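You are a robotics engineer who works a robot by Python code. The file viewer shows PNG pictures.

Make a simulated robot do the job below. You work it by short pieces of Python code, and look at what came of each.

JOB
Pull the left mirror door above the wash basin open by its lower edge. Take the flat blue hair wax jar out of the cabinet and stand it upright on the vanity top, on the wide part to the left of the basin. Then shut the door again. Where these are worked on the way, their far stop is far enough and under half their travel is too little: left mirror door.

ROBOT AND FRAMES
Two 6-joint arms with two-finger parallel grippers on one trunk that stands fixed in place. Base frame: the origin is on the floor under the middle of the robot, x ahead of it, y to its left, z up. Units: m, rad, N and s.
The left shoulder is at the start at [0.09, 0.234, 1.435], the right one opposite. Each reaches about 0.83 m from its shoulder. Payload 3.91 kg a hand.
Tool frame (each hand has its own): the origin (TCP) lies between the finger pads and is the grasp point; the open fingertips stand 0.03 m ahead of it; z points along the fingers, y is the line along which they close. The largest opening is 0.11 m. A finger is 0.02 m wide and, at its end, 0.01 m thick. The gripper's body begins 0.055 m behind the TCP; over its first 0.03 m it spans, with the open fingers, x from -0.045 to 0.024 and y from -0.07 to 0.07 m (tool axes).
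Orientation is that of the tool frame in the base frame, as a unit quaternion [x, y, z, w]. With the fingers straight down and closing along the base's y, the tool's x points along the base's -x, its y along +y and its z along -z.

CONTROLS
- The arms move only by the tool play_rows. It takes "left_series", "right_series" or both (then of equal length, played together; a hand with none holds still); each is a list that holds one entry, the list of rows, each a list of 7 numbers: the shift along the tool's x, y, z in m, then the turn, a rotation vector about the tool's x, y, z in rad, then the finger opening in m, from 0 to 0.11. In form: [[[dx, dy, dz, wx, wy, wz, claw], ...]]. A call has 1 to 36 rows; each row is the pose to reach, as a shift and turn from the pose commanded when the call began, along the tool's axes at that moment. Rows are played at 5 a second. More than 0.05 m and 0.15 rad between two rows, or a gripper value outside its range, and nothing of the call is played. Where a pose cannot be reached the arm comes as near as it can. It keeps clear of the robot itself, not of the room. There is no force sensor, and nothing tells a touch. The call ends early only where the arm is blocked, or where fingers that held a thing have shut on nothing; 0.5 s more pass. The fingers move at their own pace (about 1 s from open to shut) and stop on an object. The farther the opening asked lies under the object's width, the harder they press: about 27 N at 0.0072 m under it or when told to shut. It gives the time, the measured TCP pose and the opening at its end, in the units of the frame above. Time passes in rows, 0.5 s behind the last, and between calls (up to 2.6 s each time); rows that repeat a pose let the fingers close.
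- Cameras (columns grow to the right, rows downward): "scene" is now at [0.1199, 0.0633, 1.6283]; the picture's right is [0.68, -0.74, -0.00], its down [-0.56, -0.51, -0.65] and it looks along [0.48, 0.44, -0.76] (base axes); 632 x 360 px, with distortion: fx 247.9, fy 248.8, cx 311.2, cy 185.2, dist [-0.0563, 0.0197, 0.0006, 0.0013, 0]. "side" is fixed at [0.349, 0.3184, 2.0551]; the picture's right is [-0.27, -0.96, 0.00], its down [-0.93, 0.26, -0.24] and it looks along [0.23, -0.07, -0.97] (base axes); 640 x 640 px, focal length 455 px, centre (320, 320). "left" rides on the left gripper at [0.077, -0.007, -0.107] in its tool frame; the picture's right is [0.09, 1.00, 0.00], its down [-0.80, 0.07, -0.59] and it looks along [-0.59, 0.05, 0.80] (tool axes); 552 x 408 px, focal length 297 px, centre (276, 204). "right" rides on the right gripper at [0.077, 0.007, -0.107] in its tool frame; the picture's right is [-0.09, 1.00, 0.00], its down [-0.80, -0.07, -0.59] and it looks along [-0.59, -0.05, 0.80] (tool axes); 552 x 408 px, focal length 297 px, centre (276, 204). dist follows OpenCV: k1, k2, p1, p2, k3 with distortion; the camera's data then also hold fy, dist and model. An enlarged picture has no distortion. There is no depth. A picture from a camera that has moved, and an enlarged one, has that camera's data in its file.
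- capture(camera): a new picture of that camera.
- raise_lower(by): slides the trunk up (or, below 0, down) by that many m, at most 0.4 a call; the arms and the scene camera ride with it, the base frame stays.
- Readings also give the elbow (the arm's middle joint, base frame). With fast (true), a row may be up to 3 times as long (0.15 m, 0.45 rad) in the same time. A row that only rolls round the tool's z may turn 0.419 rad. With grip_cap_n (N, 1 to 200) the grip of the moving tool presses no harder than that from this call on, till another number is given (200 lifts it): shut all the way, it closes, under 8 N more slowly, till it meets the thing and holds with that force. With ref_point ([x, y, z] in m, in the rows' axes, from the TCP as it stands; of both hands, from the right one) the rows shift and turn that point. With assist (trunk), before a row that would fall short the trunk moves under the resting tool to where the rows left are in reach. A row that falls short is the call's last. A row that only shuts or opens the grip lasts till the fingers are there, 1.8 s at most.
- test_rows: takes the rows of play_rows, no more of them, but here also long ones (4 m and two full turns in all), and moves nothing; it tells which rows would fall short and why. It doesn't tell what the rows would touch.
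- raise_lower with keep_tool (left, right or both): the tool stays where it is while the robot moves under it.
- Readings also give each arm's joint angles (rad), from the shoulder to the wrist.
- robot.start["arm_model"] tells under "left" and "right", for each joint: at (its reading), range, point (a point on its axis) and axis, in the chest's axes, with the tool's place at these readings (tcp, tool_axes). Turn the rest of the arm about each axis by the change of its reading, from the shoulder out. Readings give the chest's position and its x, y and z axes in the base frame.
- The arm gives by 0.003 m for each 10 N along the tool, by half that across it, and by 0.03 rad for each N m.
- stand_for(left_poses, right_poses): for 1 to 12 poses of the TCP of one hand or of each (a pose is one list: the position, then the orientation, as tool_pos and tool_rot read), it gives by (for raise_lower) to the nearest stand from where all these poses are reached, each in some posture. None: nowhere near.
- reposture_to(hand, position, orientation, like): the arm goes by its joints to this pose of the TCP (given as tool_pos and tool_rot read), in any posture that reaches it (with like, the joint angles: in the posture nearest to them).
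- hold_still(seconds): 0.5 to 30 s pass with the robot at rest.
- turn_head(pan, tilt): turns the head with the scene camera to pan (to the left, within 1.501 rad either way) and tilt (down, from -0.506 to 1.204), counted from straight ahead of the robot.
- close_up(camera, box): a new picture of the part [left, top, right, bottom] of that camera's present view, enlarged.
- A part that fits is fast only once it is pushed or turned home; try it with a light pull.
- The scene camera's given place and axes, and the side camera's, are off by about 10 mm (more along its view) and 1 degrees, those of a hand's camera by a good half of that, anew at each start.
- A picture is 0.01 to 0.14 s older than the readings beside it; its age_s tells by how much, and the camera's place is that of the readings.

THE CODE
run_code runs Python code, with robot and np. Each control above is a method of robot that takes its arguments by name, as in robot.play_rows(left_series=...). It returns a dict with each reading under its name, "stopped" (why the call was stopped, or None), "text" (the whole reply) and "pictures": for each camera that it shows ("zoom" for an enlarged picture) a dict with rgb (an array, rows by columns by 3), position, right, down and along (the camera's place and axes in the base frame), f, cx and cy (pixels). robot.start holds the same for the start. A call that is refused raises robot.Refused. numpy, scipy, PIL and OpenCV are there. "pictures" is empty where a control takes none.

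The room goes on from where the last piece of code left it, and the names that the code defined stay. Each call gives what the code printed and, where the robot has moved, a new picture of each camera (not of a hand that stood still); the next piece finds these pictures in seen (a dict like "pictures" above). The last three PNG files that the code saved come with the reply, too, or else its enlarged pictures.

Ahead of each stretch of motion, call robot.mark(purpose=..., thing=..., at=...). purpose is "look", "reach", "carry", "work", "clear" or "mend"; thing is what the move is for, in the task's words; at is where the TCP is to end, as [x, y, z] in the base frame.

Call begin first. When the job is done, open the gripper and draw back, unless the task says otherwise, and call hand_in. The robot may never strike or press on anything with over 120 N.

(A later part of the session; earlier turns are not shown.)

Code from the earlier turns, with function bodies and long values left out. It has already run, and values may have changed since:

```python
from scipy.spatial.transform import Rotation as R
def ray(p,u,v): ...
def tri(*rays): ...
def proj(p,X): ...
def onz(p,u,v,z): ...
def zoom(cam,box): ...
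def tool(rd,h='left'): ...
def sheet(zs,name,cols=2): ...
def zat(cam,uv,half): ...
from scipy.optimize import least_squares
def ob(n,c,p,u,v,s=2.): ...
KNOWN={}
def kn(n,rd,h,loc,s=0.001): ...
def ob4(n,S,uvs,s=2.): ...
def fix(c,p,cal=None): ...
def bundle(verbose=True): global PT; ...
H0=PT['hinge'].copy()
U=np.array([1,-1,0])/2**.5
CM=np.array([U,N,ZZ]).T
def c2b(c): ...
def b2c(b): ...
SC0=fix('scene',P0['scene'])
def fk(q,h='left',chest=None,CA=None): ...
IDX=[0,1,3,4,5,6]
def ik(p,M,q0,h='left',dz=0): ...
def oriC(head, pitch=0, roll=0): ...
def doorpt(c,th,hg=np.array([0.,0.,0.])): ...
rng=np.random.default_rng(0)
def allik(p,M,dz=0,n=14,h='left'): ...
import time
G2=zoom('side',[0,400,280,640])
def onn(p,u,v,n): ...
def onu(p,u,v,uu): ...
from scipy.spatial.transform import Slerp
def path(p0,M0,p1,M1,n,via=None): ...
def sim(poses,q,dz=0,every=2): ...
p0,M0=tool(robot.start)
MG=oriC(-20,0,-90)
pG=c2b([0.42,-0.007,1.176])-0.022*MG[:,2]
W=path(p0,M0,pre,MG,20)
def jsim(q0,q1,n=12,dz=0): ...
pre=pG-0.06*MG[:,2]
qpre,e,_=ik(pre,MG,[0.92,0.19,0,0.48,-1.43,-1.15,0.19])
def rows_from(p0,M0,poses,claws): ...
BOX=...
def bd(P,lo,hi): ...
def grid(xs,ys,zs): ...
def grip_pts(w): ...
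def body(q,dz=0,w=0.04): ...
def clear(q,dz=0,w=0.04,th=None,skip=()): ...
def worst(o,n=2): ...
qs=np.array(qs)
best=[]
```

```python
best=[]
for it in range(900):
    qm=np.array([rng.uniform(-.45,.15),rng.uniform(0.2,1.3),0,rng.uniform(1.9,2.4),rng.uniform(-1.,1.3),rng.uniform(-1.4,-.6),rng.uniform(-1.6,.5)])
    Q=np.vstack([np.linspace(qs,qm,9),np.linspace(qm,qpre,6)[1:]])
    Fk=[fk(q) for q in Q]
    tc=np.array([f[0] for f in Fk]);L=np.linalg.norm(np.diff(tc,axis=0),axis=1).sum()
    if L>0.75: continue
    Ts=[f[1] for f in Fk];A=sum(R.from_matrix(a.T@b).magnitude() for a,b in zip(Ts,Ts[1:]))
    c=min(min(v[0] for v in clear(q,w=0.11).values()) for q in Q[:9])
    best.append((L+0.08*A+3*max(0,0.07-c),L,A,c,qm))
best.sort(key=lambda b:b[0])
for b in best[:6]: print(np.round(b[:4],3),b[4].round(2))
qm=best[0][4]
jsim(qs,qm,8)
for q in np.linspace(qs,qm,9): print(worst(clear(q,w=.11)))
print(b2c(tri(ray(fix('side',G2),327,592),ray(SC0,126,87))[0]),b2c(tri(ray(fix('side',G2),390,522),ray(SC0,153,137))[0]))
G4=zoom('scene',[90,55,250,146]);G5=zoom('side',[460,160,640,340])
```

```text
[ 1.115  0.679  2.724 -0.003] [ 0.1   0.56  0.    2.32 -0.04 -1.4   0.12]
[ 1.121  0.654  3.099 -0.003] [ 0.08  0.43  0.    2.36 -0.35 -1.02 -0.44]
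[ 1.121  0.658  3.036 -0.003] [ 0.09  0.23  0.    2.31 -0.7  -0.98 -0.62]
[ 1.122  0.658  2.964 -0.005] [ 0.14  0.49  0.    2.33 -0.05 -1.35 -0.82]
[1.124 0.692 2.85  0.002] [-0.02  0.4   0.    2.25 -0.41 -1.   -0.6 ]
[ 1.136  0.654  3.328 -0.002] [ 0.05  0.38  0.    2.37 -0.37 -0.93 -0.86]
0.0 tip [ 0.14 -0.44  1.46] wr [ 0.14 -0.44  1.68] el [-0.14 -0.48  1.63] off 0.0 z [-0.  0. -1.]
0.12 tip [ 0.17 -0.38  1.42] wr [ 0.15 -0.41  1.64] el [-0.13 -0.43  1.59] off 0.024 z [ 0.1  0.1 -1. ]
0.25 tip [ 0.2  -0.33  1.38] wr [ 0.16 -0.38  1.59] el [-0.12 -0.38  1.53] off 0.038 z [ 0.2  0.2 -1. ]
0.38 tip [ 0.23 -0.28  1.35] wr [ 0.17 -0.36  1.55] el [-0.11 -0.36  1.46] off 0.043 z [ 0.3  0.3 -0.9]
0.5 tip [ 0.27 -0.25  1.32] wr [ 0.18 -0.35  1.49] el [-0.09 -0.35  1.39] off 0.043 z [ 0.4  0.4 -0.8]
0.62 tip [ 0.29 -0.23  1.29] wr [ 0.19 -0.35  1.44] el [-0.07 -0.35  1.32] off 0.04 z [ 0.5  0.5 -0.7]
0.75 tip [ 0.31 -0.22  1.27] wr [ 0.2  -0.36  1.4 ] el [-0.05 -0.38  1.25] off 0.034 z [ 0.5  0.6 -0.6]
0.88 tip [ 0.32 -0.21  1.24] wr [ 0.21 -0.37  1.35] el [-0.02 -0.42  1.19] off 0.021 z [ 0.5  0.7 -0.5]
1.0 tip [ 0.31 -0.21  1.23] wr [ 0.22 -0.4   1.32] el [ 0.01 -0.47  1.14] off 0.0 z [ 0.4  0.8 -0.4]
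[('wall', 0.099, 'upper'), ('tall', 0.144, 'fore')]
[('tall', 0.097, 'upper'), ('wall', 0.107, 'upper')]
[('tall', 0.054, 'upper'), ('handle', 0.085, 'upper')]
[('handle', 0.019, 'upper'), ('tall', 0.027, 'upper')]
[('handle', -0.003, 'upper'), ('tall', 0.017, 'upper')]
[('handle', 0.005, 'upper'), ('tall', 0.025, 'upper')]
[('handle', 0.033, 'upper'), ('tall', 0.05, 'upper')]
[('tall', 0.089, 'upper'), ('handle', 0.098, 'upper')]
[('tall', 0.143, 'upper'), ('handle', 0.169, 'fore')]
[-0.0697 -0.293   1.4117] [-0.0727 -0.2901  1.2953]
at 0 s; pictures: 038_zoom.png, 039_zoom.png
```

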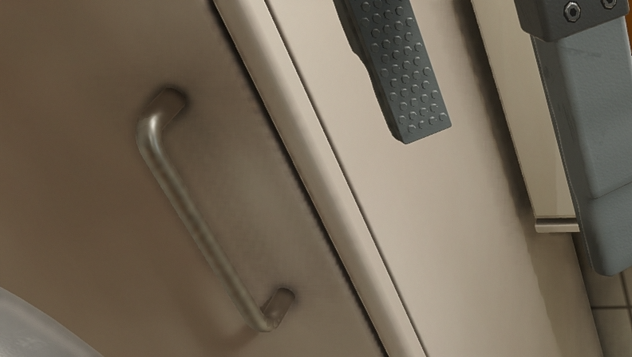

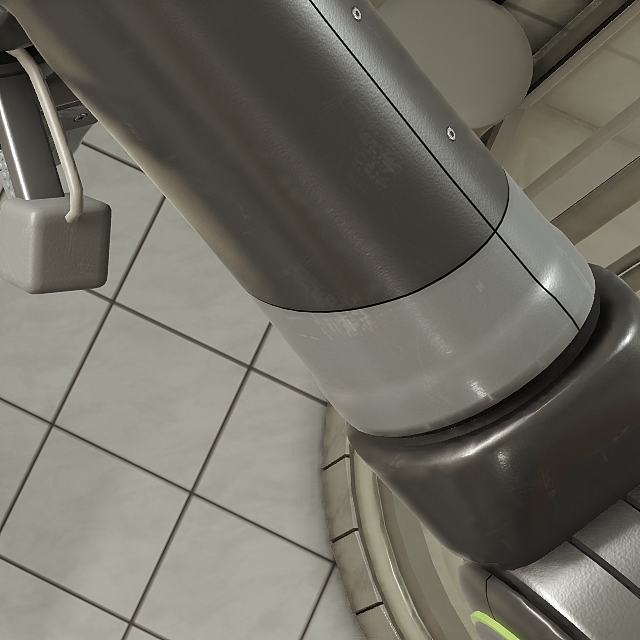

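```python
from scipy.optimize import minimize
BOX['handle']=([-0.085,-0.30,1.28],[-0.06,0,1.42])
def cost(x,ret=False):
    qm=np.zeros(7);qm[IDX]=x
    Q=np.vstack([np.linspace(qs,qm,9),np.linspace(qm,qpre,6)[1:]])
    Fk=[fk(q) for q in Q]
    tc=np.array([f[0] for f in Fk]);L=np.linalg.norm(np.diff(tc,axis=0),axis=1).sum()
    Ts=[f[1] for f in Fk];A=sum(R.from_matrix(a.T@b).magnitude() for a,b in zip(Ts,Ts[1:]))
    c=min(min(v[0] for v in clear(q,w=0.11).values()) for q in Q[2:11])
    if ret: return L,A,c
    return L+0.08*A+15*max(0,0.06-c)+5*max(0,x[2]-2.35)+5*max(0,x[4]+0.5)
s=minimize(cost,[-0.5,0.9,2.2,1.5,-0.8,-1.0],method='Nelder-Mead',options=dict(maxfev=450,adaptive=True))
qm=np.zeros(7);qm[IDX]=s.x;print(qm,cost(s.x,True))
jsim(qs,qm,8)
for q in np.linspace(qs,qm,9): print(worst(clear(q,w=.11)))
jsim(qm,qpre,6)
```

```text
[-0.589   1.0806  0.      2.35    1.5521 -0.527  -0.4372] (np.float64(1.0096483199009407), 3.6683388248848865, np.float64(0.029203941928342664))
0.0 tip [ 0.14 -0.44  1.46] wr [ 0.14 -0.44  1.68] el [-0.14 -0.48  1.63] off 0.0 z [-0.  0. -1.]
0.12 tip [ 0.18 -0.42  1.41] wr [ 0.16 -0.4   1.63] el [-0.13 -0.44  1.6 ] off 0.031 z [ 0.1 -0.1 -1. ]
0.25 tip [ 0.21 -0.41  1.36] wr [ 0.16 -0.37  1.57] el [-0.13 -0.4   1.56] off 0.051 z [ 0.2 -0.2 -1. ]
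0.38 tip [ 0.23 -0.41  1.31] wr [ 0.16 -0.35  1.51] el [-0.13 -0.38  1.51] off 0.06 z [ 0.3 -0.2 -0.9]
0.5 tip [ 0.25 -0.41  1.26] wr [ 0.15 -0.35  1.45] el [-0.13 -0.38  1.46] off 0.059 z [ 0.4 -0.3 -0.9]
0.62 tip [ 0.26 -0.42  1.22] wr [ 0.14 -0.35  1.39] el [-0.15 -0.39  1.41] off 0.051 z [ 0.6 -0.3 -0.8]
0.75 tip [ 0.27 -0.43  1.19] wr [ 0.12 -0.37  1.34] el [-0.17 -0.42  1.36] off 0.039 z [ 0.7 -0.3 -0.7]
0.88 tip [ 0.27 -0.44  1.16] wr [ 0.1  -0.4   1.29] el [-0.18 -0.46  1.32] off 0.022 z [ 0.8 -0.2 -0.6]
1.0 tip [ 0.26 -0.45  1.14] wr [ 0.07 -0.43  1.25] el [-0.2  -0.52  1.3 ] off 0.0 z [ 0.9 -0.1 -0.5]
[('wall', 0.099, 'upper'), ('tall', 0.144, 'fore')]
[('tall', 0.103, 'fore'), ('wall', 0.11, 'upper')]
[('tall', 0.071, 'fore'), ('wall', 0.115, 'upper')]
[('tall', 0.052, 'fore'), ('handle', 0.07, 'fore')]
[('handle', 0.029, 'fore'), ('tall', 0.046, 'fore')]
[('handle', 0.029, 'fore'), ('tall', 0.055, 'fore')]
[('handle', 0.049, 'fore'), ('tall', 0.073, 'fore')]
[('wall', 0.055, 'upper'), ('handle', 0.081, 'fore')]
[('wall', 0.036, 'upper'), ('handle', 0.118, 'fore')]
0.0 tip [ 0.26 -0.45  1.14] wr [ 0.07 -0.43  1.25] el [-0.2  -0.52  1.3 ] off 0.0 z [ 0.9 -0.1 -0.5]
0.17 tip [ 0.26 -0.31  1.08] wr [ 0.09 -0.36  1.21] el [-0.16 -0.51  1.23] off 0.09 z [ 0.8  0.3 -0.6]
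0.33 tip [ 0.25 -0.18  1.04] wr [ 0.14 -0.3   1.18] el [-0.09 -0.49  1.18] off 0.164 z [ 0.5  0.6 -0.6]
0.5 tip [ 0.25 -0.09  1.02] wr [ 0.2  -0.26  1.15] el [ 0.   -0.47  1.14] off 0.208 z [ 0.2  0.8 -0.6]
0.67 tip [ 0.28 -0.04  1.03] wr [ 0.29 -0.23  1.14] el [ 0.1  -0.45  1.14] off 0.201 z [-0.1  0.9 -0.5]
0.83 tip [ 0.34 -0.03  1.08] wr [ 0.4  -0.23  1.15] el [ 0.2  -0.44  1.16] off 0.133 z [-0.3  0.9 -0.3]
1.0 tip [ 0.44 -0.06  1.18] wr [ 0.51 -0.26  1.18] el [ 0.29 -0.45  1.2 ] off 0.0 z [-0.3  0.9  0. ]
at 0 s; pictures: none, as the robot has not moved
```

```python
from math import comb
def bez(C,n):
    t=np.linspace(0,1,n)[:,None];k=len(C)-1
    return sum(comb(k,i)*t**i*(1-t)**(k-i)*np.array(C[i]) for i in range(k+1))
def mk(x,n=17):
    C=[qs]
    for r_ in x.reshape(-1,6):
        q=np.zeros(7);q[IDX]=r_;C.append(q)
    return bez(C+[qpre],n)
def res2(x,ret=False):
    Q=mk(x);Fk=[fk(q) for q in Q]
    tc=np.array([f[0] for f in Fk]);dl=np.diff(tc,axis=0)
    Ts=[f[1] for f in Fk];da=np.array([R.from_matrix(a.T@b).as_rotvec() for a,b in zip(Ts,Ts[1:])])
    c=np.array([min(v[0] for v in clear(q,w=0.06).values()) for q in Q[1:14]])
    if ret: return np.linalg.norm(dl,axis=1).sum(),np.linalg.norm(da,axis=1).sum(),c
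    return np.r_[dl.ravel(),0.15*da.ravel(),0.04*np.diff(Q,axis=0).ravel(),8*np.maximum(0,0.055-c),2*np.maximum(0,Q[:,3]-2.42),np.maximum(0,Q[:,5]+0.5)]
x0=np.array([[0.4,1.5,2.5,2.0,-1.3,0],[-0.9,1.2,2.6,1.0,-.7,-.8],[0,0.3,1.9,-.8,-.9,-.5]]).ravel()
t0=time.time();s=least_squares(res2,x0,max_nfev=25);xb=s.x;print(time.time()-t0,res2(xb,True))
for q in mk(xb,15):
    a,T,pts=fk(q);print(q.round(2),'tcp',b2c(a).round(2),'el',b2c(pts[3]).round(2),'z',(CM.T@T[:,2]).round(1),worst(clear(q),1))
```

```text
2.821366786956787 (np.float64(0.6732134057764312), np.float64(2.676713248968659), array([0.1307, 0.102 , 0.0717, 0.0536, 0.0508, 0.0751, 0.101 , 0.128 ,
       0.131 , 0.1438, 0.1602, 0.1494, 0.1199]))
[ 0.64  2.22  0.    2.26  2.46 -1.68  0.69] tcp [ 0.14 -0.44  1.49] el [-0.14 -0.48  1.63] z [-0.  0. -1.] [('wall', 0.099, 'upper')]
[ 0.25  2.3   0.    2.34  2.16 -1.32  0.69] tcp [ 0.17 -0.39  1.41] el [-0.1  -0.47  1.66] z [-0.   0.1 -1. ] [('tall', 0.127, 'fore')]
[-0.01  2.18  0.    2.39  1.79 -1.12  0.66] tcp [ 0.17 -0.35  1.33] el [-0.09 -0.42  1.63] z [ 0.   0.2 -1. ] [('tall', 0.093, 'fore')]
[-0.18  1.94  0.    2.42  1.38 -1.03  0.6 ] tcp [ 0.18 -0.33  1.26] el [-0.12 -0.39  1.55] z [ 0.2  0.2 -1. ] [('tall', 0.064, 'upper')]
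[-0.27  1.62  0.    2.43  0.98 -1.01  0.51] tcp [ 0.2  -0.32  1.22] el [-0.15 -0.4   1.45] z [ 0.4  0.3 -0.9] [('handle', 0.043, 'fore')]
[-0.3   1.29  0.    2.41  0.6  -1.03  0.39] tcp [ 0.21 -0.3   1.19] el [-0.17 -0.43  1.34] z [ 0.5  0.5 -0.7] [('handle', 0.068, 'fore')]
[-0.27  0.96  0.    2.38  0.26 -1.08  0.24] tcp [ 0.22 -0.28  1.18] el [-0.14 -0.48  1.24] z [ 0.5  0.7 -0.6] [('wall', 0.096, 'upper')]
[-0.2   0.67  0.    2.33 -0.04 -1.14  0.08] tcp [ 0.24 -0.26  1.18] el [-0.09 -0.52  1.16] z [ 0.4  0.8 -0.4] [('spray', 0.128, 'grip')]
[-0.1   0.44  0.    2.25 -0.28 -1.18 -0.08] tcp [ 0.25 -0.25  1.17] el [-0.02 -0.55  1.12] z [ 0.3  0.9 -0.4] [('spray', 0.131, 'grip')]
[ 0.02  0.28  0.    2.14 -0.48 -1.21 -0.23] tcp [ 0.28 -0.23  1.17] el [ 0.05 -0.55  1.1 ] z [ 0.1  0.9 -0.4] [('spray', 0.148, 'grip')]
[ 0.16  0.18  0.    1.99 -0.64 -1.22 -0.34] tcp [ 0.32 -0.21  1.17] el [ 0.11 -0.54  1.1 ] z [ 0.1  0.9 -0.3] [('spray', 0.162, 'grip')]
[ 0.31  0.14  0.    1.79 -0.79 -1.22 -0.4 ] tcp [ 0.36 -0.17  1.18] el [ 0.16 -0.52  1.11] z [-0.   1.  -0.3] [('cab', 0.136, 'grip')]
[ 0.47  0.13  0.    1.53 -0.95 -1.21 -0.38] tcp [ 0.39 -0.14  1.18] el [ 0.2  -0.49  1.13] z [-0.1  1.  -0.2] [('cab', 0.098, 'grip')]
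[ 0.63  0.13  0.    1.19 -1.15 -1.21 -0.24] tcp [ 0.42 -0.1   1.18] el [ 0.24 -0.46  1.16] z [-0.3  1.  -0.2] [('cab', 0.063, 'grip')]
[ 0.8   0.1   0.    0.76 -1.44 -1.24  0.03] tcp [ 0.45 -0.08  1.18] el [ 0.29 -0.45  1.2 ] z [-0.3  0.9  0. ] [('cab', 0.052, 'grip')]
at 0 s; pictures: none, as the robot has not moved
```

```python
def resample(Qd,n,dz=0,ease=True):
    ch=np.array(robot.start['chest position'])+[0,0,dz]
    Fk=[fk(q,chest=ch) for q in Qd]
    d=[max(np.linalg.norm(b[0]-a[0])/0.05,R.from_matrix(a[1].T@b[1]).magnitude()/0.15,np.abs(qb-qa).max()/0.22) for a,b,qa,qb in zip(Fk,Fk[1:],Qd,Qd[1:])]
    s=np.r_[0,np.cumsum(d)];w=np.ones(n)
    if ease: w[0]=w[-1]=0.4;w[1]=w[-2]=0.75
    t=np.cumsum(w)/w.sum()*s[-1]
    Q=np.array([np.interp(t,s,Qd[:,j]) for j in range(7)]).T
    print('load',s[-1]/w.sum())
    return Q,[fk(q,chest=ch)[:2] for q in Q]
Q1,W1=resample(mk(xb,200),28)
pm,Mm,_=fk(qs)
rows1=rows_from(pm,Mm,W1,np.interp(range(28),[0,8,20],[0.11,0.11,0.036]))
print(robot.test_rows(left_series=[rows1])['text'])
print(Q1[:12].round(2))
```

```text
load 0.7941996896211158
left hand would fall short: row 14, 15, 16, 17, 18, 19, 20, 21, 22, 23, 24, 25, 26, 27, 28 (row 14: joint 2 at its end (1 is at the shoulder); short by 0.01 m and 0.087 rad; another posture of the arm reaches the last pose; with assist the robot looks for a place from which the rows are in reach)
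[[ 0.57  2.25  0.    2.27  2.42 -1.61  0.69]
 [ 0.45  2.28  0.    2.3   2.34 -1.5   0.69]
 [ 0.3   2.3   0.    2.33  2.21 -1.37  0.69]
 [ 0.17  2.28  0.    2.36  2.06 -1.26  0.69]
 [ 0.05  2.23  0.    2.38  1.9  -1.16  0.67]
 [-0.05  2.15  0.    2.4   1.72 -1.1   0.66]
 [-0.12  2.04  0.    2.41  1.55 -1.05  0.63]
 [-0.19  1.93  0.    2.42  1.37 -1.02  0.6 ]
 [-0.23  1.8   0.    2.42  1.2  -1.01  0.57]
 [-0.27  1.66  0.    2.43  1.02 -1.01  0.52]
 [-0.29  1.51  0.    2.42  0.85 -1.01  0.47]
 [-0.3   1.35  0.    2.42  0.67 -1.03  0.42]]
at 0 s; pictures: scene, side
```

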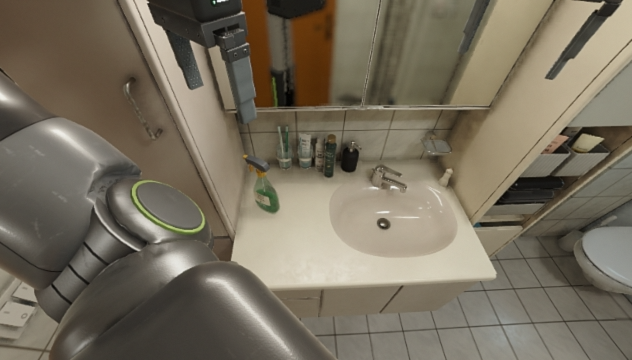

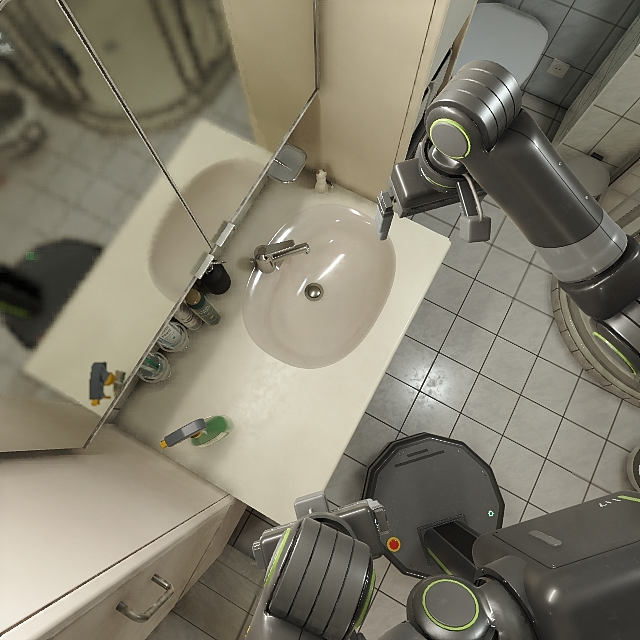

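```python
qa=np.array([-0.2,2.02,0,2.41,1.48,-1.04,0.62]);qb=np.array([-0.3,0.9,0,2.38,0.22,-1.08,0.22])
Qd=bez([qs,[0.15,2.35,0,2.36,2.1,-1.25,0.69],qa],60)
Qa,Wa=resample(Qd,9)
print([worst(clear(q,w=.11),1) for q in Qa]);cl=[worst(clear(q,w=.08),1) for q in np.linspace(qa,qb,9)];print(cl)
rowsa=rows_from(pm,Mm,Wa,np.linspace(0.105,0.06,9))
t=robot.test_rows(left_series=[rowsa]);print(t['text'])
def show(r):
    global last;last=r
    p,M=tool(r);print('stopped',r['stopped'],'tcp',b2c(p),'z',(CM.T@M[:,2]).round(3),'y',(CM.T@M[:,1]).round(3),'w',r['left_width'],'q',r['left_joint angles'],'el',b2c(r['left_elbow']).round(3),'chest',r['chest position'],'t',r['time_s'])
if min(c[0][1] for c in cl)>0.035 and 'short' not in t['text'].replace('no row','').split('would fall')[0] and 'would fall short' not in t['text']:
    robot.mark(purpose='reach',thing='left mirror door, lower edge',at=[float(x) for x in pG])
    show(robot.play_rows(left_series=[rowsa]))
```

```text
load 0.7070021087496204
[[('wall', 0.104, 'upper')], [('wall', 0.114, 'upper')], [('wall', 0.126, 'upper')], [('tall', 0.117, 'fore')], [('tall', 0.105, 'fore')], [('tall', 0.092, 'fore')], [('tall', 0.08, 'upper')], [('tall', 0.071, 'upper')], [('tall', 0.068, 'upper')]]
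[[('tall', 0.068, 'upper')], [('tall', 0.062, 'upper')], [('handle', 0.046, 'fore')], [('handle', 0.039, 'fore')], [('handle', 0.048, 'fore')], [('handle', 0.059, 'fore')], [('handle', 0.075, 'fore')], [('wall', 0.085, 'upper')], [('wall', 0.096, 'upper')]]
every row is in reach
stopped None tcp [ 0.172  -0.3349  1.2628] z [ 0.076  0.214 -0.974] y [-0.473  0.867  0.154] w 0.0602 q [-0.257, 2.105, 0.0, 2.412, 1.478, -0.944, 0.648] el [-0.089 -0.4    1.604] chest [0.0051, 0.0043, 1.4325] t 2.5
at 3 s; pictures: scene, left, side
```

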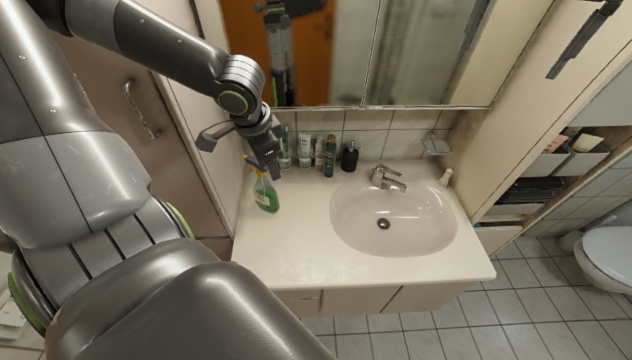

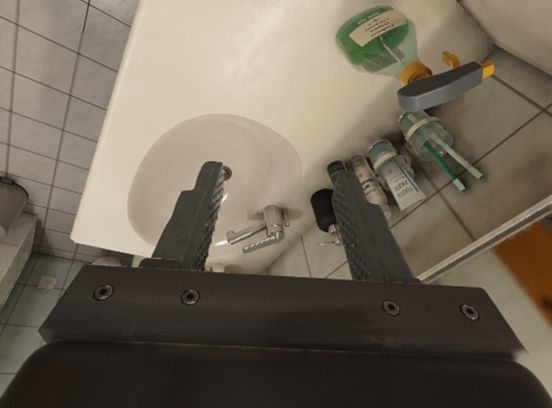

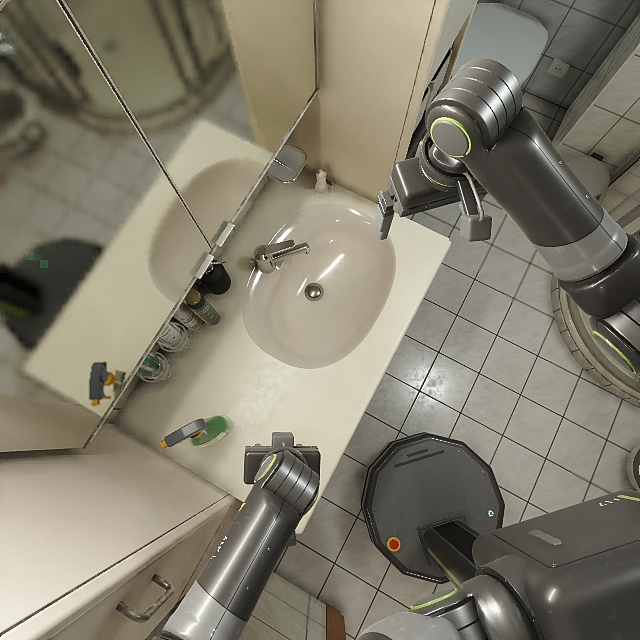

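```python
rd1=last
K1=[zat('left',(262,215),55),zat('left',(470,75),55),zat('left',(80,240),46),zat('scene',(268,165),53)]
qn=np.array(last['left_joint angles']);p,M=tool(last);a,T,_=fk(qn);print(p-a,R.from_matrix(M@T.T).as_rotvec(),last['chest axes'])
OFF=p-a
cl=[worst(clear(q,w=.06),1) for q in np.linspace(qn,qb,11)];print(cl)
pb,Mb,_=fk(qb)
if min(c[0][1] for c in cl)>0.035:
    show(robot.reposture_to(hand='left',position=[float(x) for x in pb+OFF],orientation=[float(x) for x in R.from_matrix(Mb).as_quat()],like=[float(x) for x in qb]))
sheet(K1,'a.png')
```

```text
[ 0.0043  0.0045 -0.0023] [-0.0005  0.0025 -0.0004] [[1.0, 0.0, -0.0038], [0.0, 1.0, -0.0026], [0.0038, 0.0026, 1.0]]
[[('tall', 0.07, 'upper')], [('tall', 0.064, 'upper')], [('tall', 0.061, 'upper')], [('handle', 0.046, 'fore')], [('handle', 0.041, 'fore')], [('handle', 0.047, 'fore')], [('handle', 0.056, 'fore')], [('handle', 0.067, 'fore')], [('wall', 0.078, 'upper')], [('wall', 0.085, 'upper')], [('wall', 0.096, 'upper')]]
stopped None tcp [ 0.2195 -0.2821  1.1659] z [ 0.475  0.674 -0.566] y [-0.487  0.737  0.468] w 0.0602 q [-0.305, 0.909, 0.0, 2.375, 0.218, -1.066, 0.227] el [-0.146 -0.498  1.224] chest [0.0046, 0.0044, 1.4327] t 6.0
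at 6 s; pictures: scene, left, side, a.png
```

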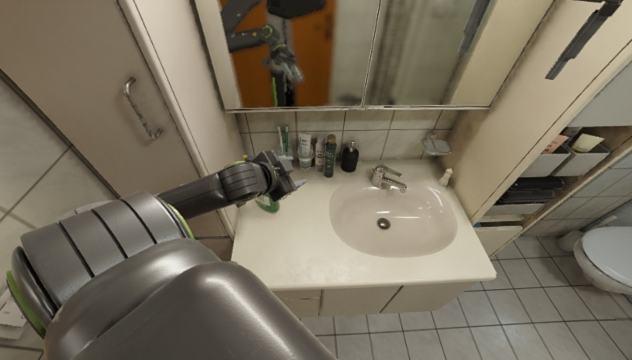

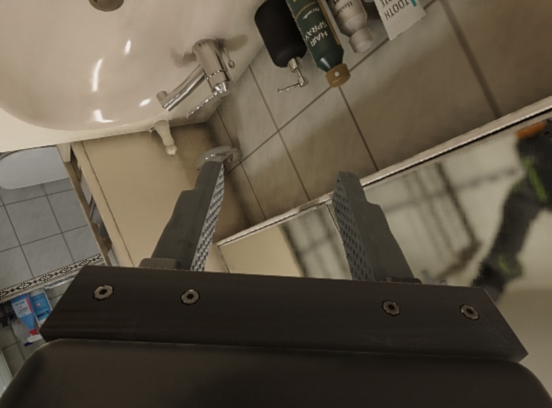

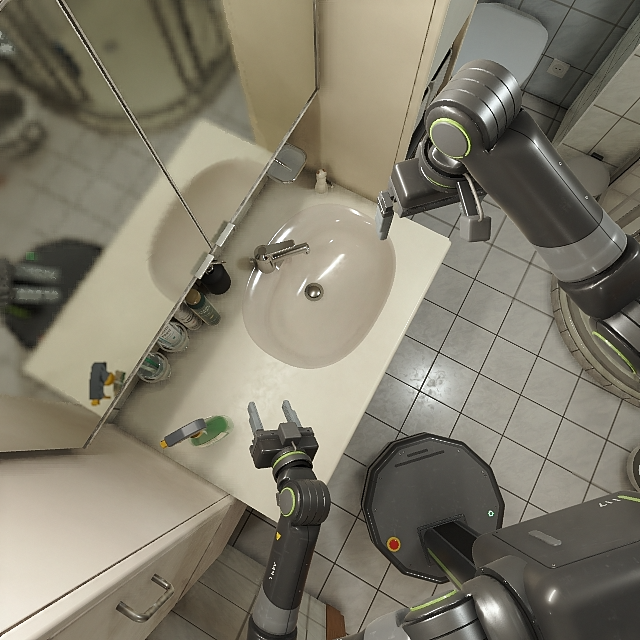

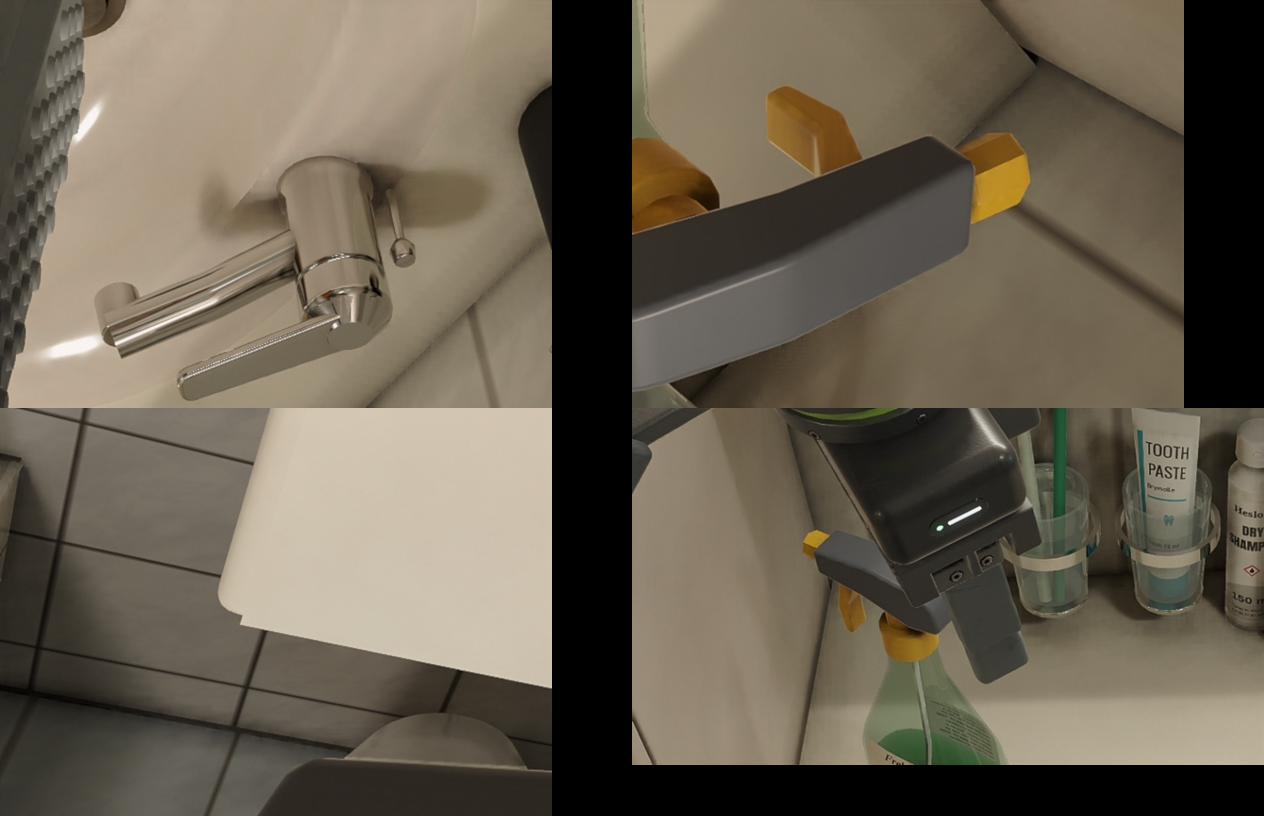

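```python
rd2=last
ob('knob','left',K1[0],404,256);ob('nozzle','left',K1[1],1022-632,168,4);ob('vcorner','left',K1[2],240,625-408,1.5)
K2=[zat('left',(325,200),46),zat('left',(215,70),46),zat('side',(272,420),45),zat('scene',(285,175),53)]
sheet(K2,'a.png')
```

```text
at 6 s; pictures: a.png
```

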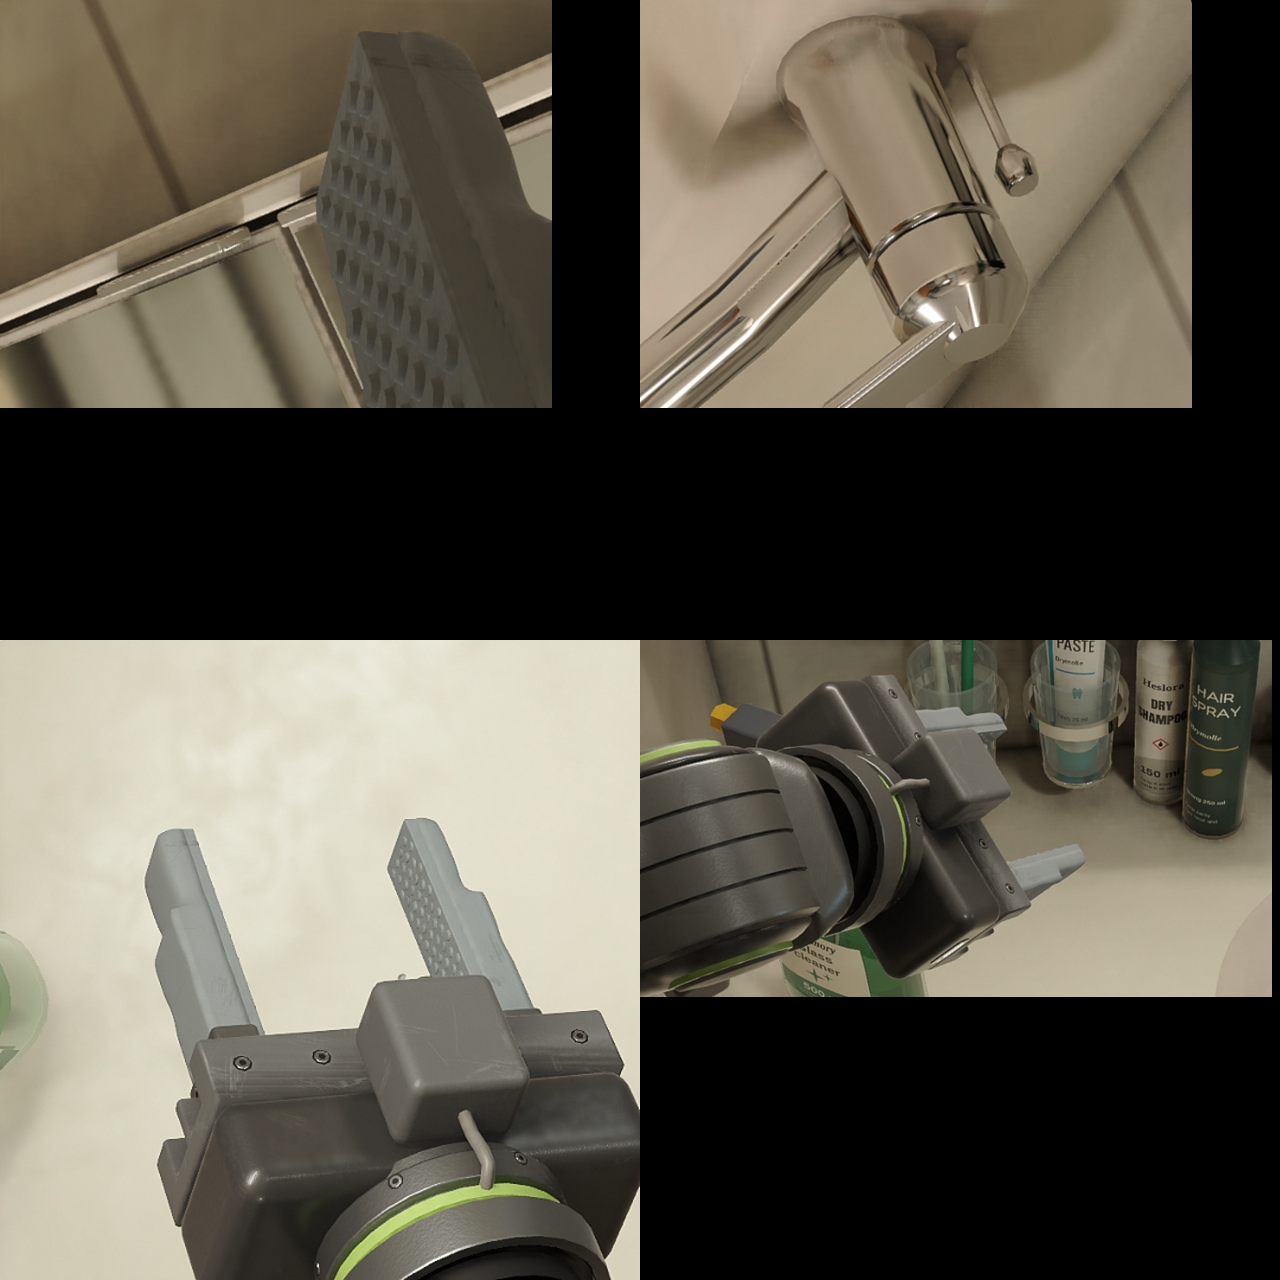

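```python
for sy in (-1,1):
    for sx in (-1,1): kn(f'b{sy}{sx}',rd2,'left',[sx*0.01,sy*0.0306,0.03])
ob('b1-1','side',K2[2],194,189);ob('b-1-1','side',K2[2],406,179);ob('b-11','side',K2[2],388,226)
ob('knob','left',K2[1],379,180,3);ob('tabR','left',K2[0],281,223,3)
bundle()
for n in PT:
    if n not in KNOWN: print(n,b2c(PT[n]))
def grip_pts(w):
    return np.vstack([grid([-.01,.01],[-w/2-.01,-w/2,w/2,w/2+.01],[.03,.015]),grid([-.011,.011],[-w/2-.016,w/2+.016],[0,-.025,-.05]),
      grid([-.024,.024],[-.07,-.035,0,.035,.07],[-.055,-.085,-.11]),grid([-.05],[-.018,.018],[-.057,-.092]),grid([.06,.105],[-.027,.013],[-.097,-.135])])
tz=PT['tabR'][2]-0.002;tn=b2c(PT['dcorner'])[1];tu=b2c(PT['tabR'])[0]
pG=c2b([tu-0.02,tn-0.007,tz])-0.029*MG[:,2]
pre=pG-0.045*MG[:,2]
qn=np.array(last['left_joint angles']);p,M=tool(last);OFF=p-fk(qn)[0]
def ease(n):
    w=np.ones(n)
    if n>=5: w[0]=w[-1]=0.4;w[1]=w[-2]=0.75
    return np.cumsum(w)/w.sum()
def curve(Ps,Ms,n,keys=None):
    sl=Slerp(np.linspace(0,1,len(Ms)) if keys is None else keys,R.from_matrix(Ms));k=len(Ps)-1
    return [(sum(comb(k,i)*t**i*(1-t)**(k-i)*np.array(Ps[i]) for i in range(k+1)),sl(min(t,1)).as_matrix()) for t in ease(n)]
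def sim(poses,q,dz=0,every=2,**kw):
    for i,(p,M) in enumerate(poses):
        q,e,pts=ik(p-OFF,M,q,dz=dz)
        if i%every==0 or i==len(poses)-1: print(i,q[IDX].round(2),round(e,3),'el',b2c(pts[3]).round(2),'tcp',b2c(p).round(2),worst(clear(q,dz,**kw)))
    return q
W2=curve([p,pre-0.09*MG[:,2]-0.03*U,pre],[M,MG],15)
sim(W2,qn)
rows2=rows_from(p,M,W2,np.linspace(0.06,0.032,15));print(robot.test_rows(left_series=[rows2])['text'])
```

```text
cost 15.626302697424883
scene [ 0.0019 -0.0056  0.0053  0.006   0.0064 -0.0044]
side [-0.0007 -0.0086  0.0007  0.0046 -0.008   0.0116]
left [-0.0011 -0.0059 -0.0063  0.0035 -0.0032  0.0016]
right [ 0.0058 -0.0022  0.0027  0.0039  0.0093 -0.0063]
dcorner [0.7823 0.4364 1.1814] [0.0017 0.0012 0.0019]
drain [0.7909 0.224  0.6778] [0.003  0.0019 0.0053]
hinge [0.4642 0.7556 1.1814] [0.0016 0.002  0.0021]
knob [0.8757 0.3787 0.8538] [0.0025 0.0014 0.0025]
nozzle [0.4371 0.6578 1.0512] [0.0017 0.0021 0.0031]
tabL [0.7262 0.4735 1.1809] [0.0013 0.001  0.0013]
tabLi [0.7355 0.4826 1.1814] [0.0016 0.0014 0.0021]
tabR [0.765  0.4339 1.1809] [0.0013 0.001  0.0012]
tabRi [0.7749 0.4436 1.1808] [0.0018 0.0014 0.0021]
vcorner [ 0.7977 -0.1985  0.8011] [0.0025 0.0026 0.0033]
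dcorner [ 0.4513 -0.003   1.1814]
drain [ 0.6075 -0.1472  0.6778]
hinge [ 0.0006 -0.0023  1.1814]
knob [0.5581 0.0222 0.8538]
nozzle [ 0.0506 -0.0906  1.0512]
tabL [ 0.3854 -0.0165  1.1809]
tabLi [ 0.3855 -0.0035  1.1814]
tabR [ 0.4407 -0.017   1.1809]
tabRi [ 0.4409 -0.0032  1.1808]
vcorner [ 0.9111 -0.4411  0.8011]
0 [-0.23  0.82  2.36  0.21 -1.16  0.13] 0.0 el [-0.12 -0.5   1.2 ] tcp [ 0.23 -0.28  1.17] [('wall', 0.121, 'upper'), ('spray', 0.124, 'grip')]
2 [ 0.02  0.49  2.25 -0.02 -1.37 -0.21] 0.0 el [ 0.   -0.51  1.12] tcp [ 0.29 -0.24  1.17] [('spray', 0.154, 'grip'), ('tall', 0.168, 'fore')]
4 [ 0.21  0.25  2.05 -0.34 -1.38 -0.41] 0.0 el [ 0.1  -0.52  1.1 ] tcp [ 0.34 -0.21  1.17] [('spray', 0.172, 'grip'), ('cab', 0.175, 'grip')]
6 [ 0.35  0.13  1.82 -0.62 -1.3  -0.45] 0.0 el [ 0.17 -0.51  1.11] tcp [ 0.38 -0.18  1.18] [('cab', 0.144, 'grip'), ('rhand', 0.181, 'wrist')]
8 [ 0.47  0.08  1.57 -0.88 -1.24 -0.38] 0.0 el [ 0.21 -0.5   1.13] tcp [ 0.41 -0.15  1.18] [('cab', 0.116, 'grip'), ('back', 0.163, 'grip')]
10 [ 0.59  0.07  1.3  -1.11 -1.21 -0.26] 0.0 el [ 0.25 -0.48  1.15] tcp [ 0.43 -0.12  1.18] [('cab', 0.09, 'grip'), ('back', 0.139, 'grip')]
12 [ 0.71  0.09  1.   -1.32 -1.22 -0.1 ] 0.0 el [ 0.27 -0.46  1.18] tcp [ 0.44 -0.09  1.18] [('cab', 0.066, 'grip'), ('back', 0.121, 'grip')]
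14 [ 0.79  0.1   0.8  -1.43 -1.24  0.  ] 0.0 el [ 0.29 -0.45  1.2 ] tcp [ 0.45 -0.08  1.18] [('cab', 0.053, 'grip'), ('back', 0.114, 'grip')]
every row is in reach
at 6 s; pictures: scene, side
```

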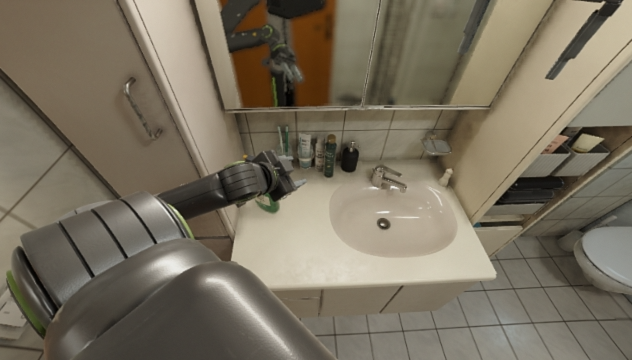

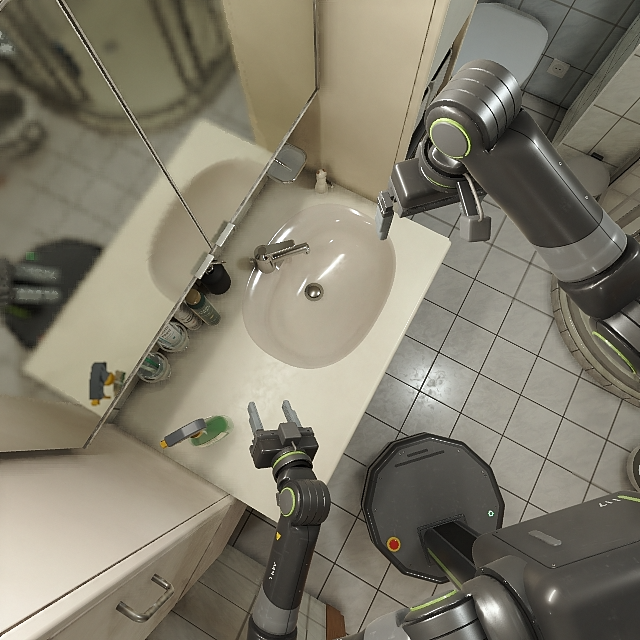

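```python
pre=pG-0.03*MG[:,2]
W2=curve([p,pre-0.09*MG[:,2]-0.03*U,pre],[M,MG],15)
show(robot.play_rows(left_series=[rows_from(p,M,W2,np.linspace(0.06,0.032,15))]));print(b2c(pre))
rd3=last
K3=[zat('left',proj(fix('left',last['pictures']['left']),PT['tabR']-0.025*U),80) if 'left' in last['pictures'] else zat('left',(276,140),80),zat('scene',(352,112),30),zat('side',(210,268),28),zat('right',(490,140),46)]
sheet(K3,'a.png')
```

```text
stopped None tcp [ 0.4408 -0.0627  1.1781] z [-0.344  0.939 -0.   ] y [-0.004 -0.001  1.   ] w 0.0316 q [0.803, 0.127, 0.0, 0.766, -1.417, -1.223, 0.03] el [ 0.282 -0.438  1.209] chest [0.0071, 0.0012, 1.4318] t 10.2
[ 0.4409 -0.0655  1.1789]
at 10 s; pictures: scene, left, side, a.png
```

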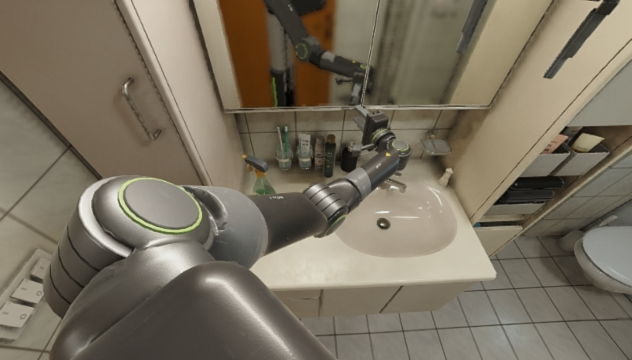

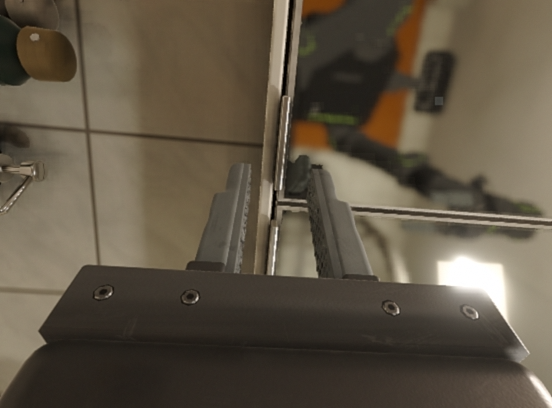

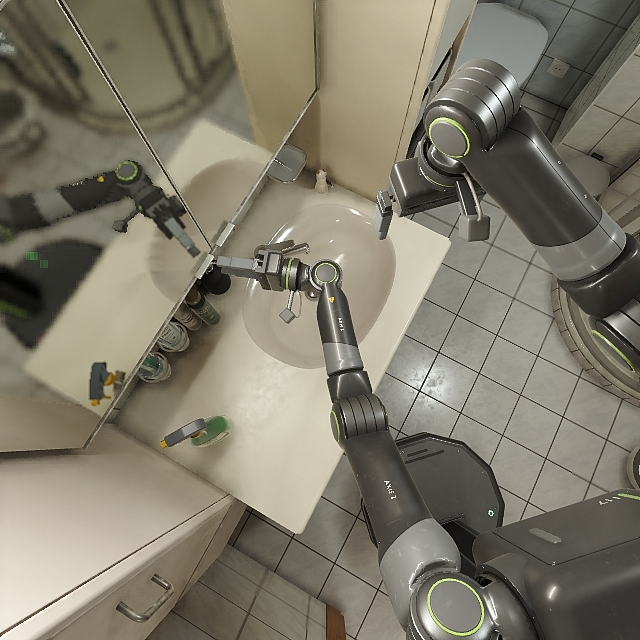

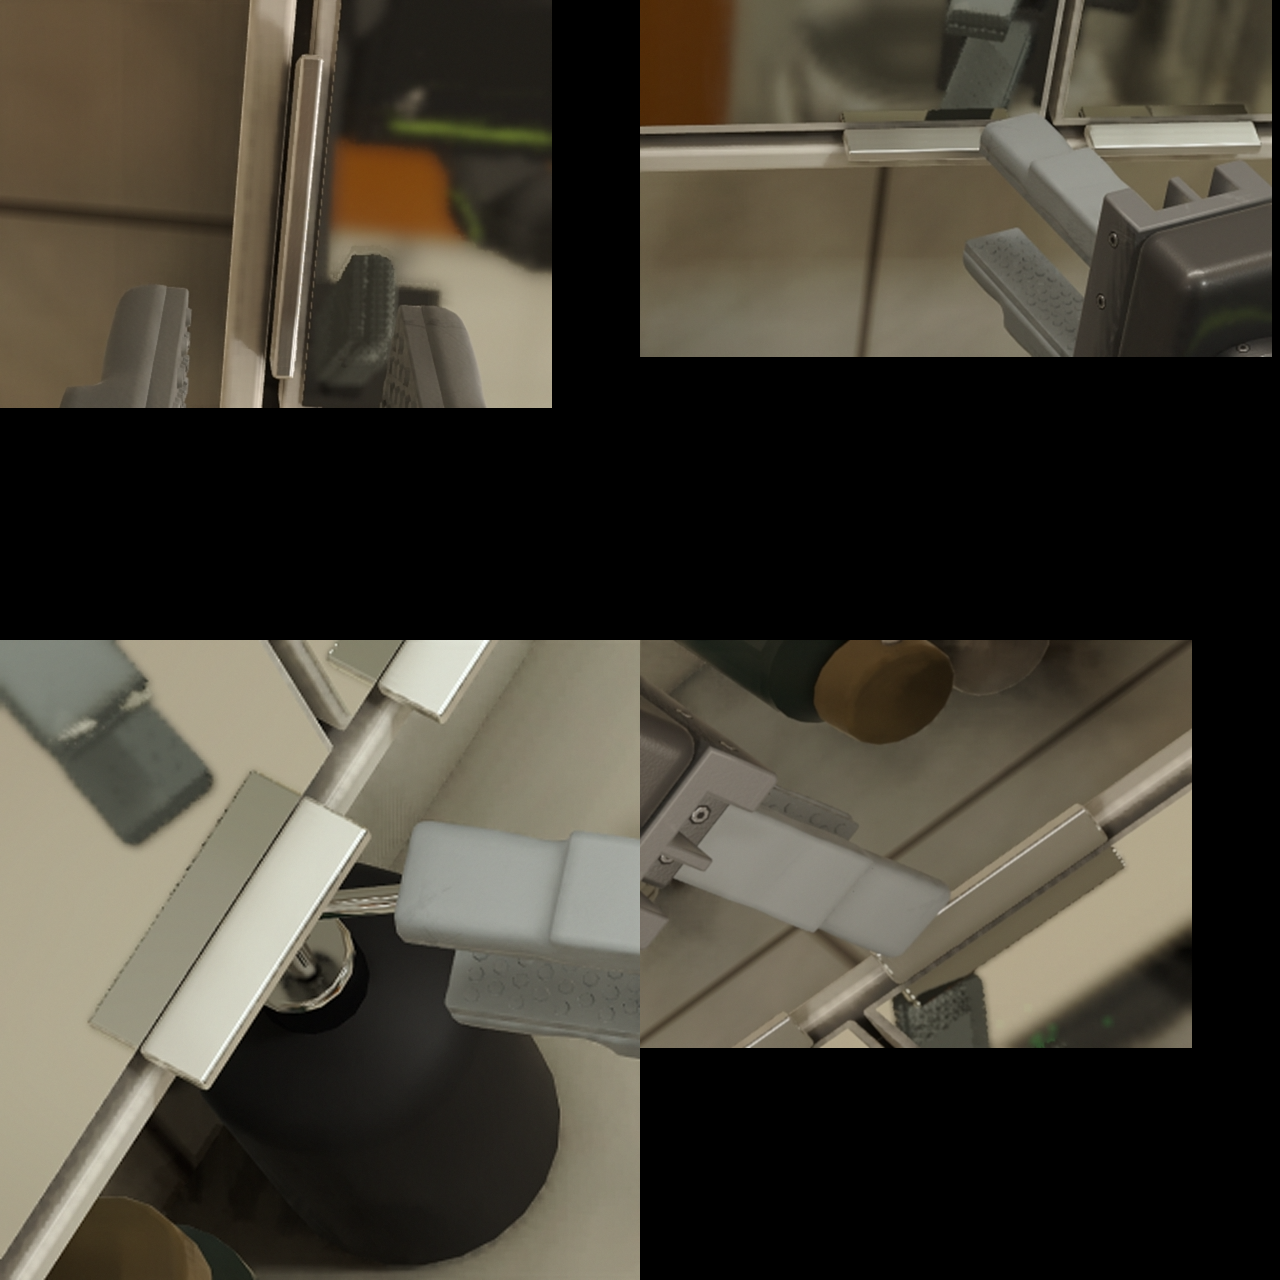

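```python
for sy in (-1,1):
    for sx in (-1,1): kn(f'c{sy}{sx}',rd3,'left',[sx*0.01,sy*0.0163,0.03],0.0005)
ob('tabL','left',K3[0],321,57);ob('tabR','left',K3[0],293,377);ob('c-11','left',K3[0],189,290);ob('c11','left',K3[0],399,306)
ob('c-11','side',K3[2],445,367,3);ob('c-11','scene',K3[1],324,243);ob('c-1-1','scene',K3[1],380,228);ob('tabL','scene',K3[1],209,154)
ob('tabL','right',K3[3],445,171);ob('c-11','right',K3[3],219,188)
bundle()
for n in PT:
    if n not in KNOWN or n[0]=='c': print(n,b2c(PT[n]), b2c(KNOWN[n][0]) if n in KNOWN else '')
Lk=fix('left',K3[0]);nt=b2c(PT['tabL'])[1]
print('thickness',onn(Lk,310,220,nt),onn(Lk,287,218,nt),'strip',onn(Lk,279,220,nt+0.014),onn(Lk,233,216,nt+0.014))
Sk=fix('side',K3[2]);print('reflected tab',b2c(onz(Sk,90,384,PT['tabL'][2])),b2c(onz(Sk,252,132,PT['tabL'][2])),b2c(onz(Sk,206,444,PT['tabL'][2])),b2c(onz(Sk,367,190,PT['tabL'][2])))
```

```text
cost 18.975245966860946
scene [ 0.003  -0.005   0.0049  0.007   0.0038 -0.0059]
side [ 0.0005 -0.0088 -0.0001  0.0043 -0.0102  0.0096]
left [-0.0015 -0.0061 -0.0071  0.0035 -0.0009  0.0009]
right [ 0.0055 -0.0021  0.0028  0.0037  0.0118 -0.0065]
dcorner [0.7824 0.4379 1.1814] [0.0012 0.001  0.0014]
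drain [0.7915 0.226  0.6767] [0.0026 0.0013 0.0048]
hinge [0.4631 0.757  1.1815] [0.0013 0.0018 0.0015]
knob [0.8755 0.3804 0.8541] [0.002  0.001  0.0021]
nozzle [0.4363 0.6589 1.0512] [0.0015 0.002  0.0028]
tabL [0.7264 0.4753 1.1804] [0.0006 0.0007 0.0005]
tabLi [0.7354 0.4841 1.1814] [0.0012 0.0012 0.0016]
tabR [0.765  0.4357 1.1806] [0.0008 0.0006 0.0004]
tabRi [0.775  0.4451 1.1808] [0.0014 0.0012 0.0017]
vcorner [ 0.7985 -0.1966  0.8011] [0.0023 0.0018 0.0032]
res ('tabR', 'left') [ 1.677  -1.2773]
c-1-1 [ 0.4401 -0.0311  1.1618] [ 0.44   -0.0311  1.1618]
c-11 [ 0.4213 -0.0383  1.1617] [ 0.4212 -0.038   1.1617]
c11 [ 0.4212 -0.0381  1.1945] [ 0.421  -0.038   1.1943]
dcorner [ 0.4503 -0.0019  1.1814] 
drain [ 0.6066 -0.1453  0.6767] 
hinge [-0.0011 -0.002   1.1815] 
knob [0.5567 0.0232 0.8541] 
nozzle [ 0.0493 -0.0904  1.0512] 
tabL [ 0.3843 -0.0151  1.1804] 
tabLi [ 0.3844 -0.0025  1.1814] 
tabR [ 0.4395 -0.0158  1.1806] 
tabRi [ 0.4399 -0.0021  1.1808] 
vcorner [ 0.9103 -0.4392  0.8011] 
thickness [ 0.4111 -0.0151  1.181 ] [ 0.4111 -0.0151  1.177 ] strip [ 0.4127 -0.0011  1.1762] [ 0.4127 -0.0011  1.1676]
reflected tab [0.3843 0.0086 1.1804] [0.4392 0.009  1.1804] [ 0.3847 -0.0158  1.1804] [ 0.4397 -0.0154  1.1804]
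at 10 s; pictures: none, as the robot has not moved
```

```python
p,M=tool(last)
pG=p+CM@np.array([-0.015,0.0265,0.0009])
W3=curve([p,pG],[M,MG],4);W3.append(W3[-1])
robot.mark(purpose='reach',thing='left mirror door, lower edge',at=[float(x) for x in pG])
show(robot.play_rows(left_series=[rows_from(p,M,W3,[0.032,0.032,0.032,0.032,0.0])]));print(b2c(pG))
K4=[zat('left',(280,170),70),zat('scene',(352,112),30),zat('side',(210,268),28),zat('right',(490,140),46)]
sheet(K4,'a.png')
```

```text
stopped None tcp [ 0.4245 -0.0383  1.1768] z [-0.346  0.938 -0.013] y [0.002 0.015 1.   ] w 0.0126 q [0.827, 0.178, 0.0, 0.703, -1.384, -1.182, 0.051] el [ 0.277 -0.423  1.216] chest [0.009, 0.0042, 1.4318] t 16.4
[ 0.4258 -0.0362  1.179 ]
at 17 s; pictures: scene, left, side, a.png
```

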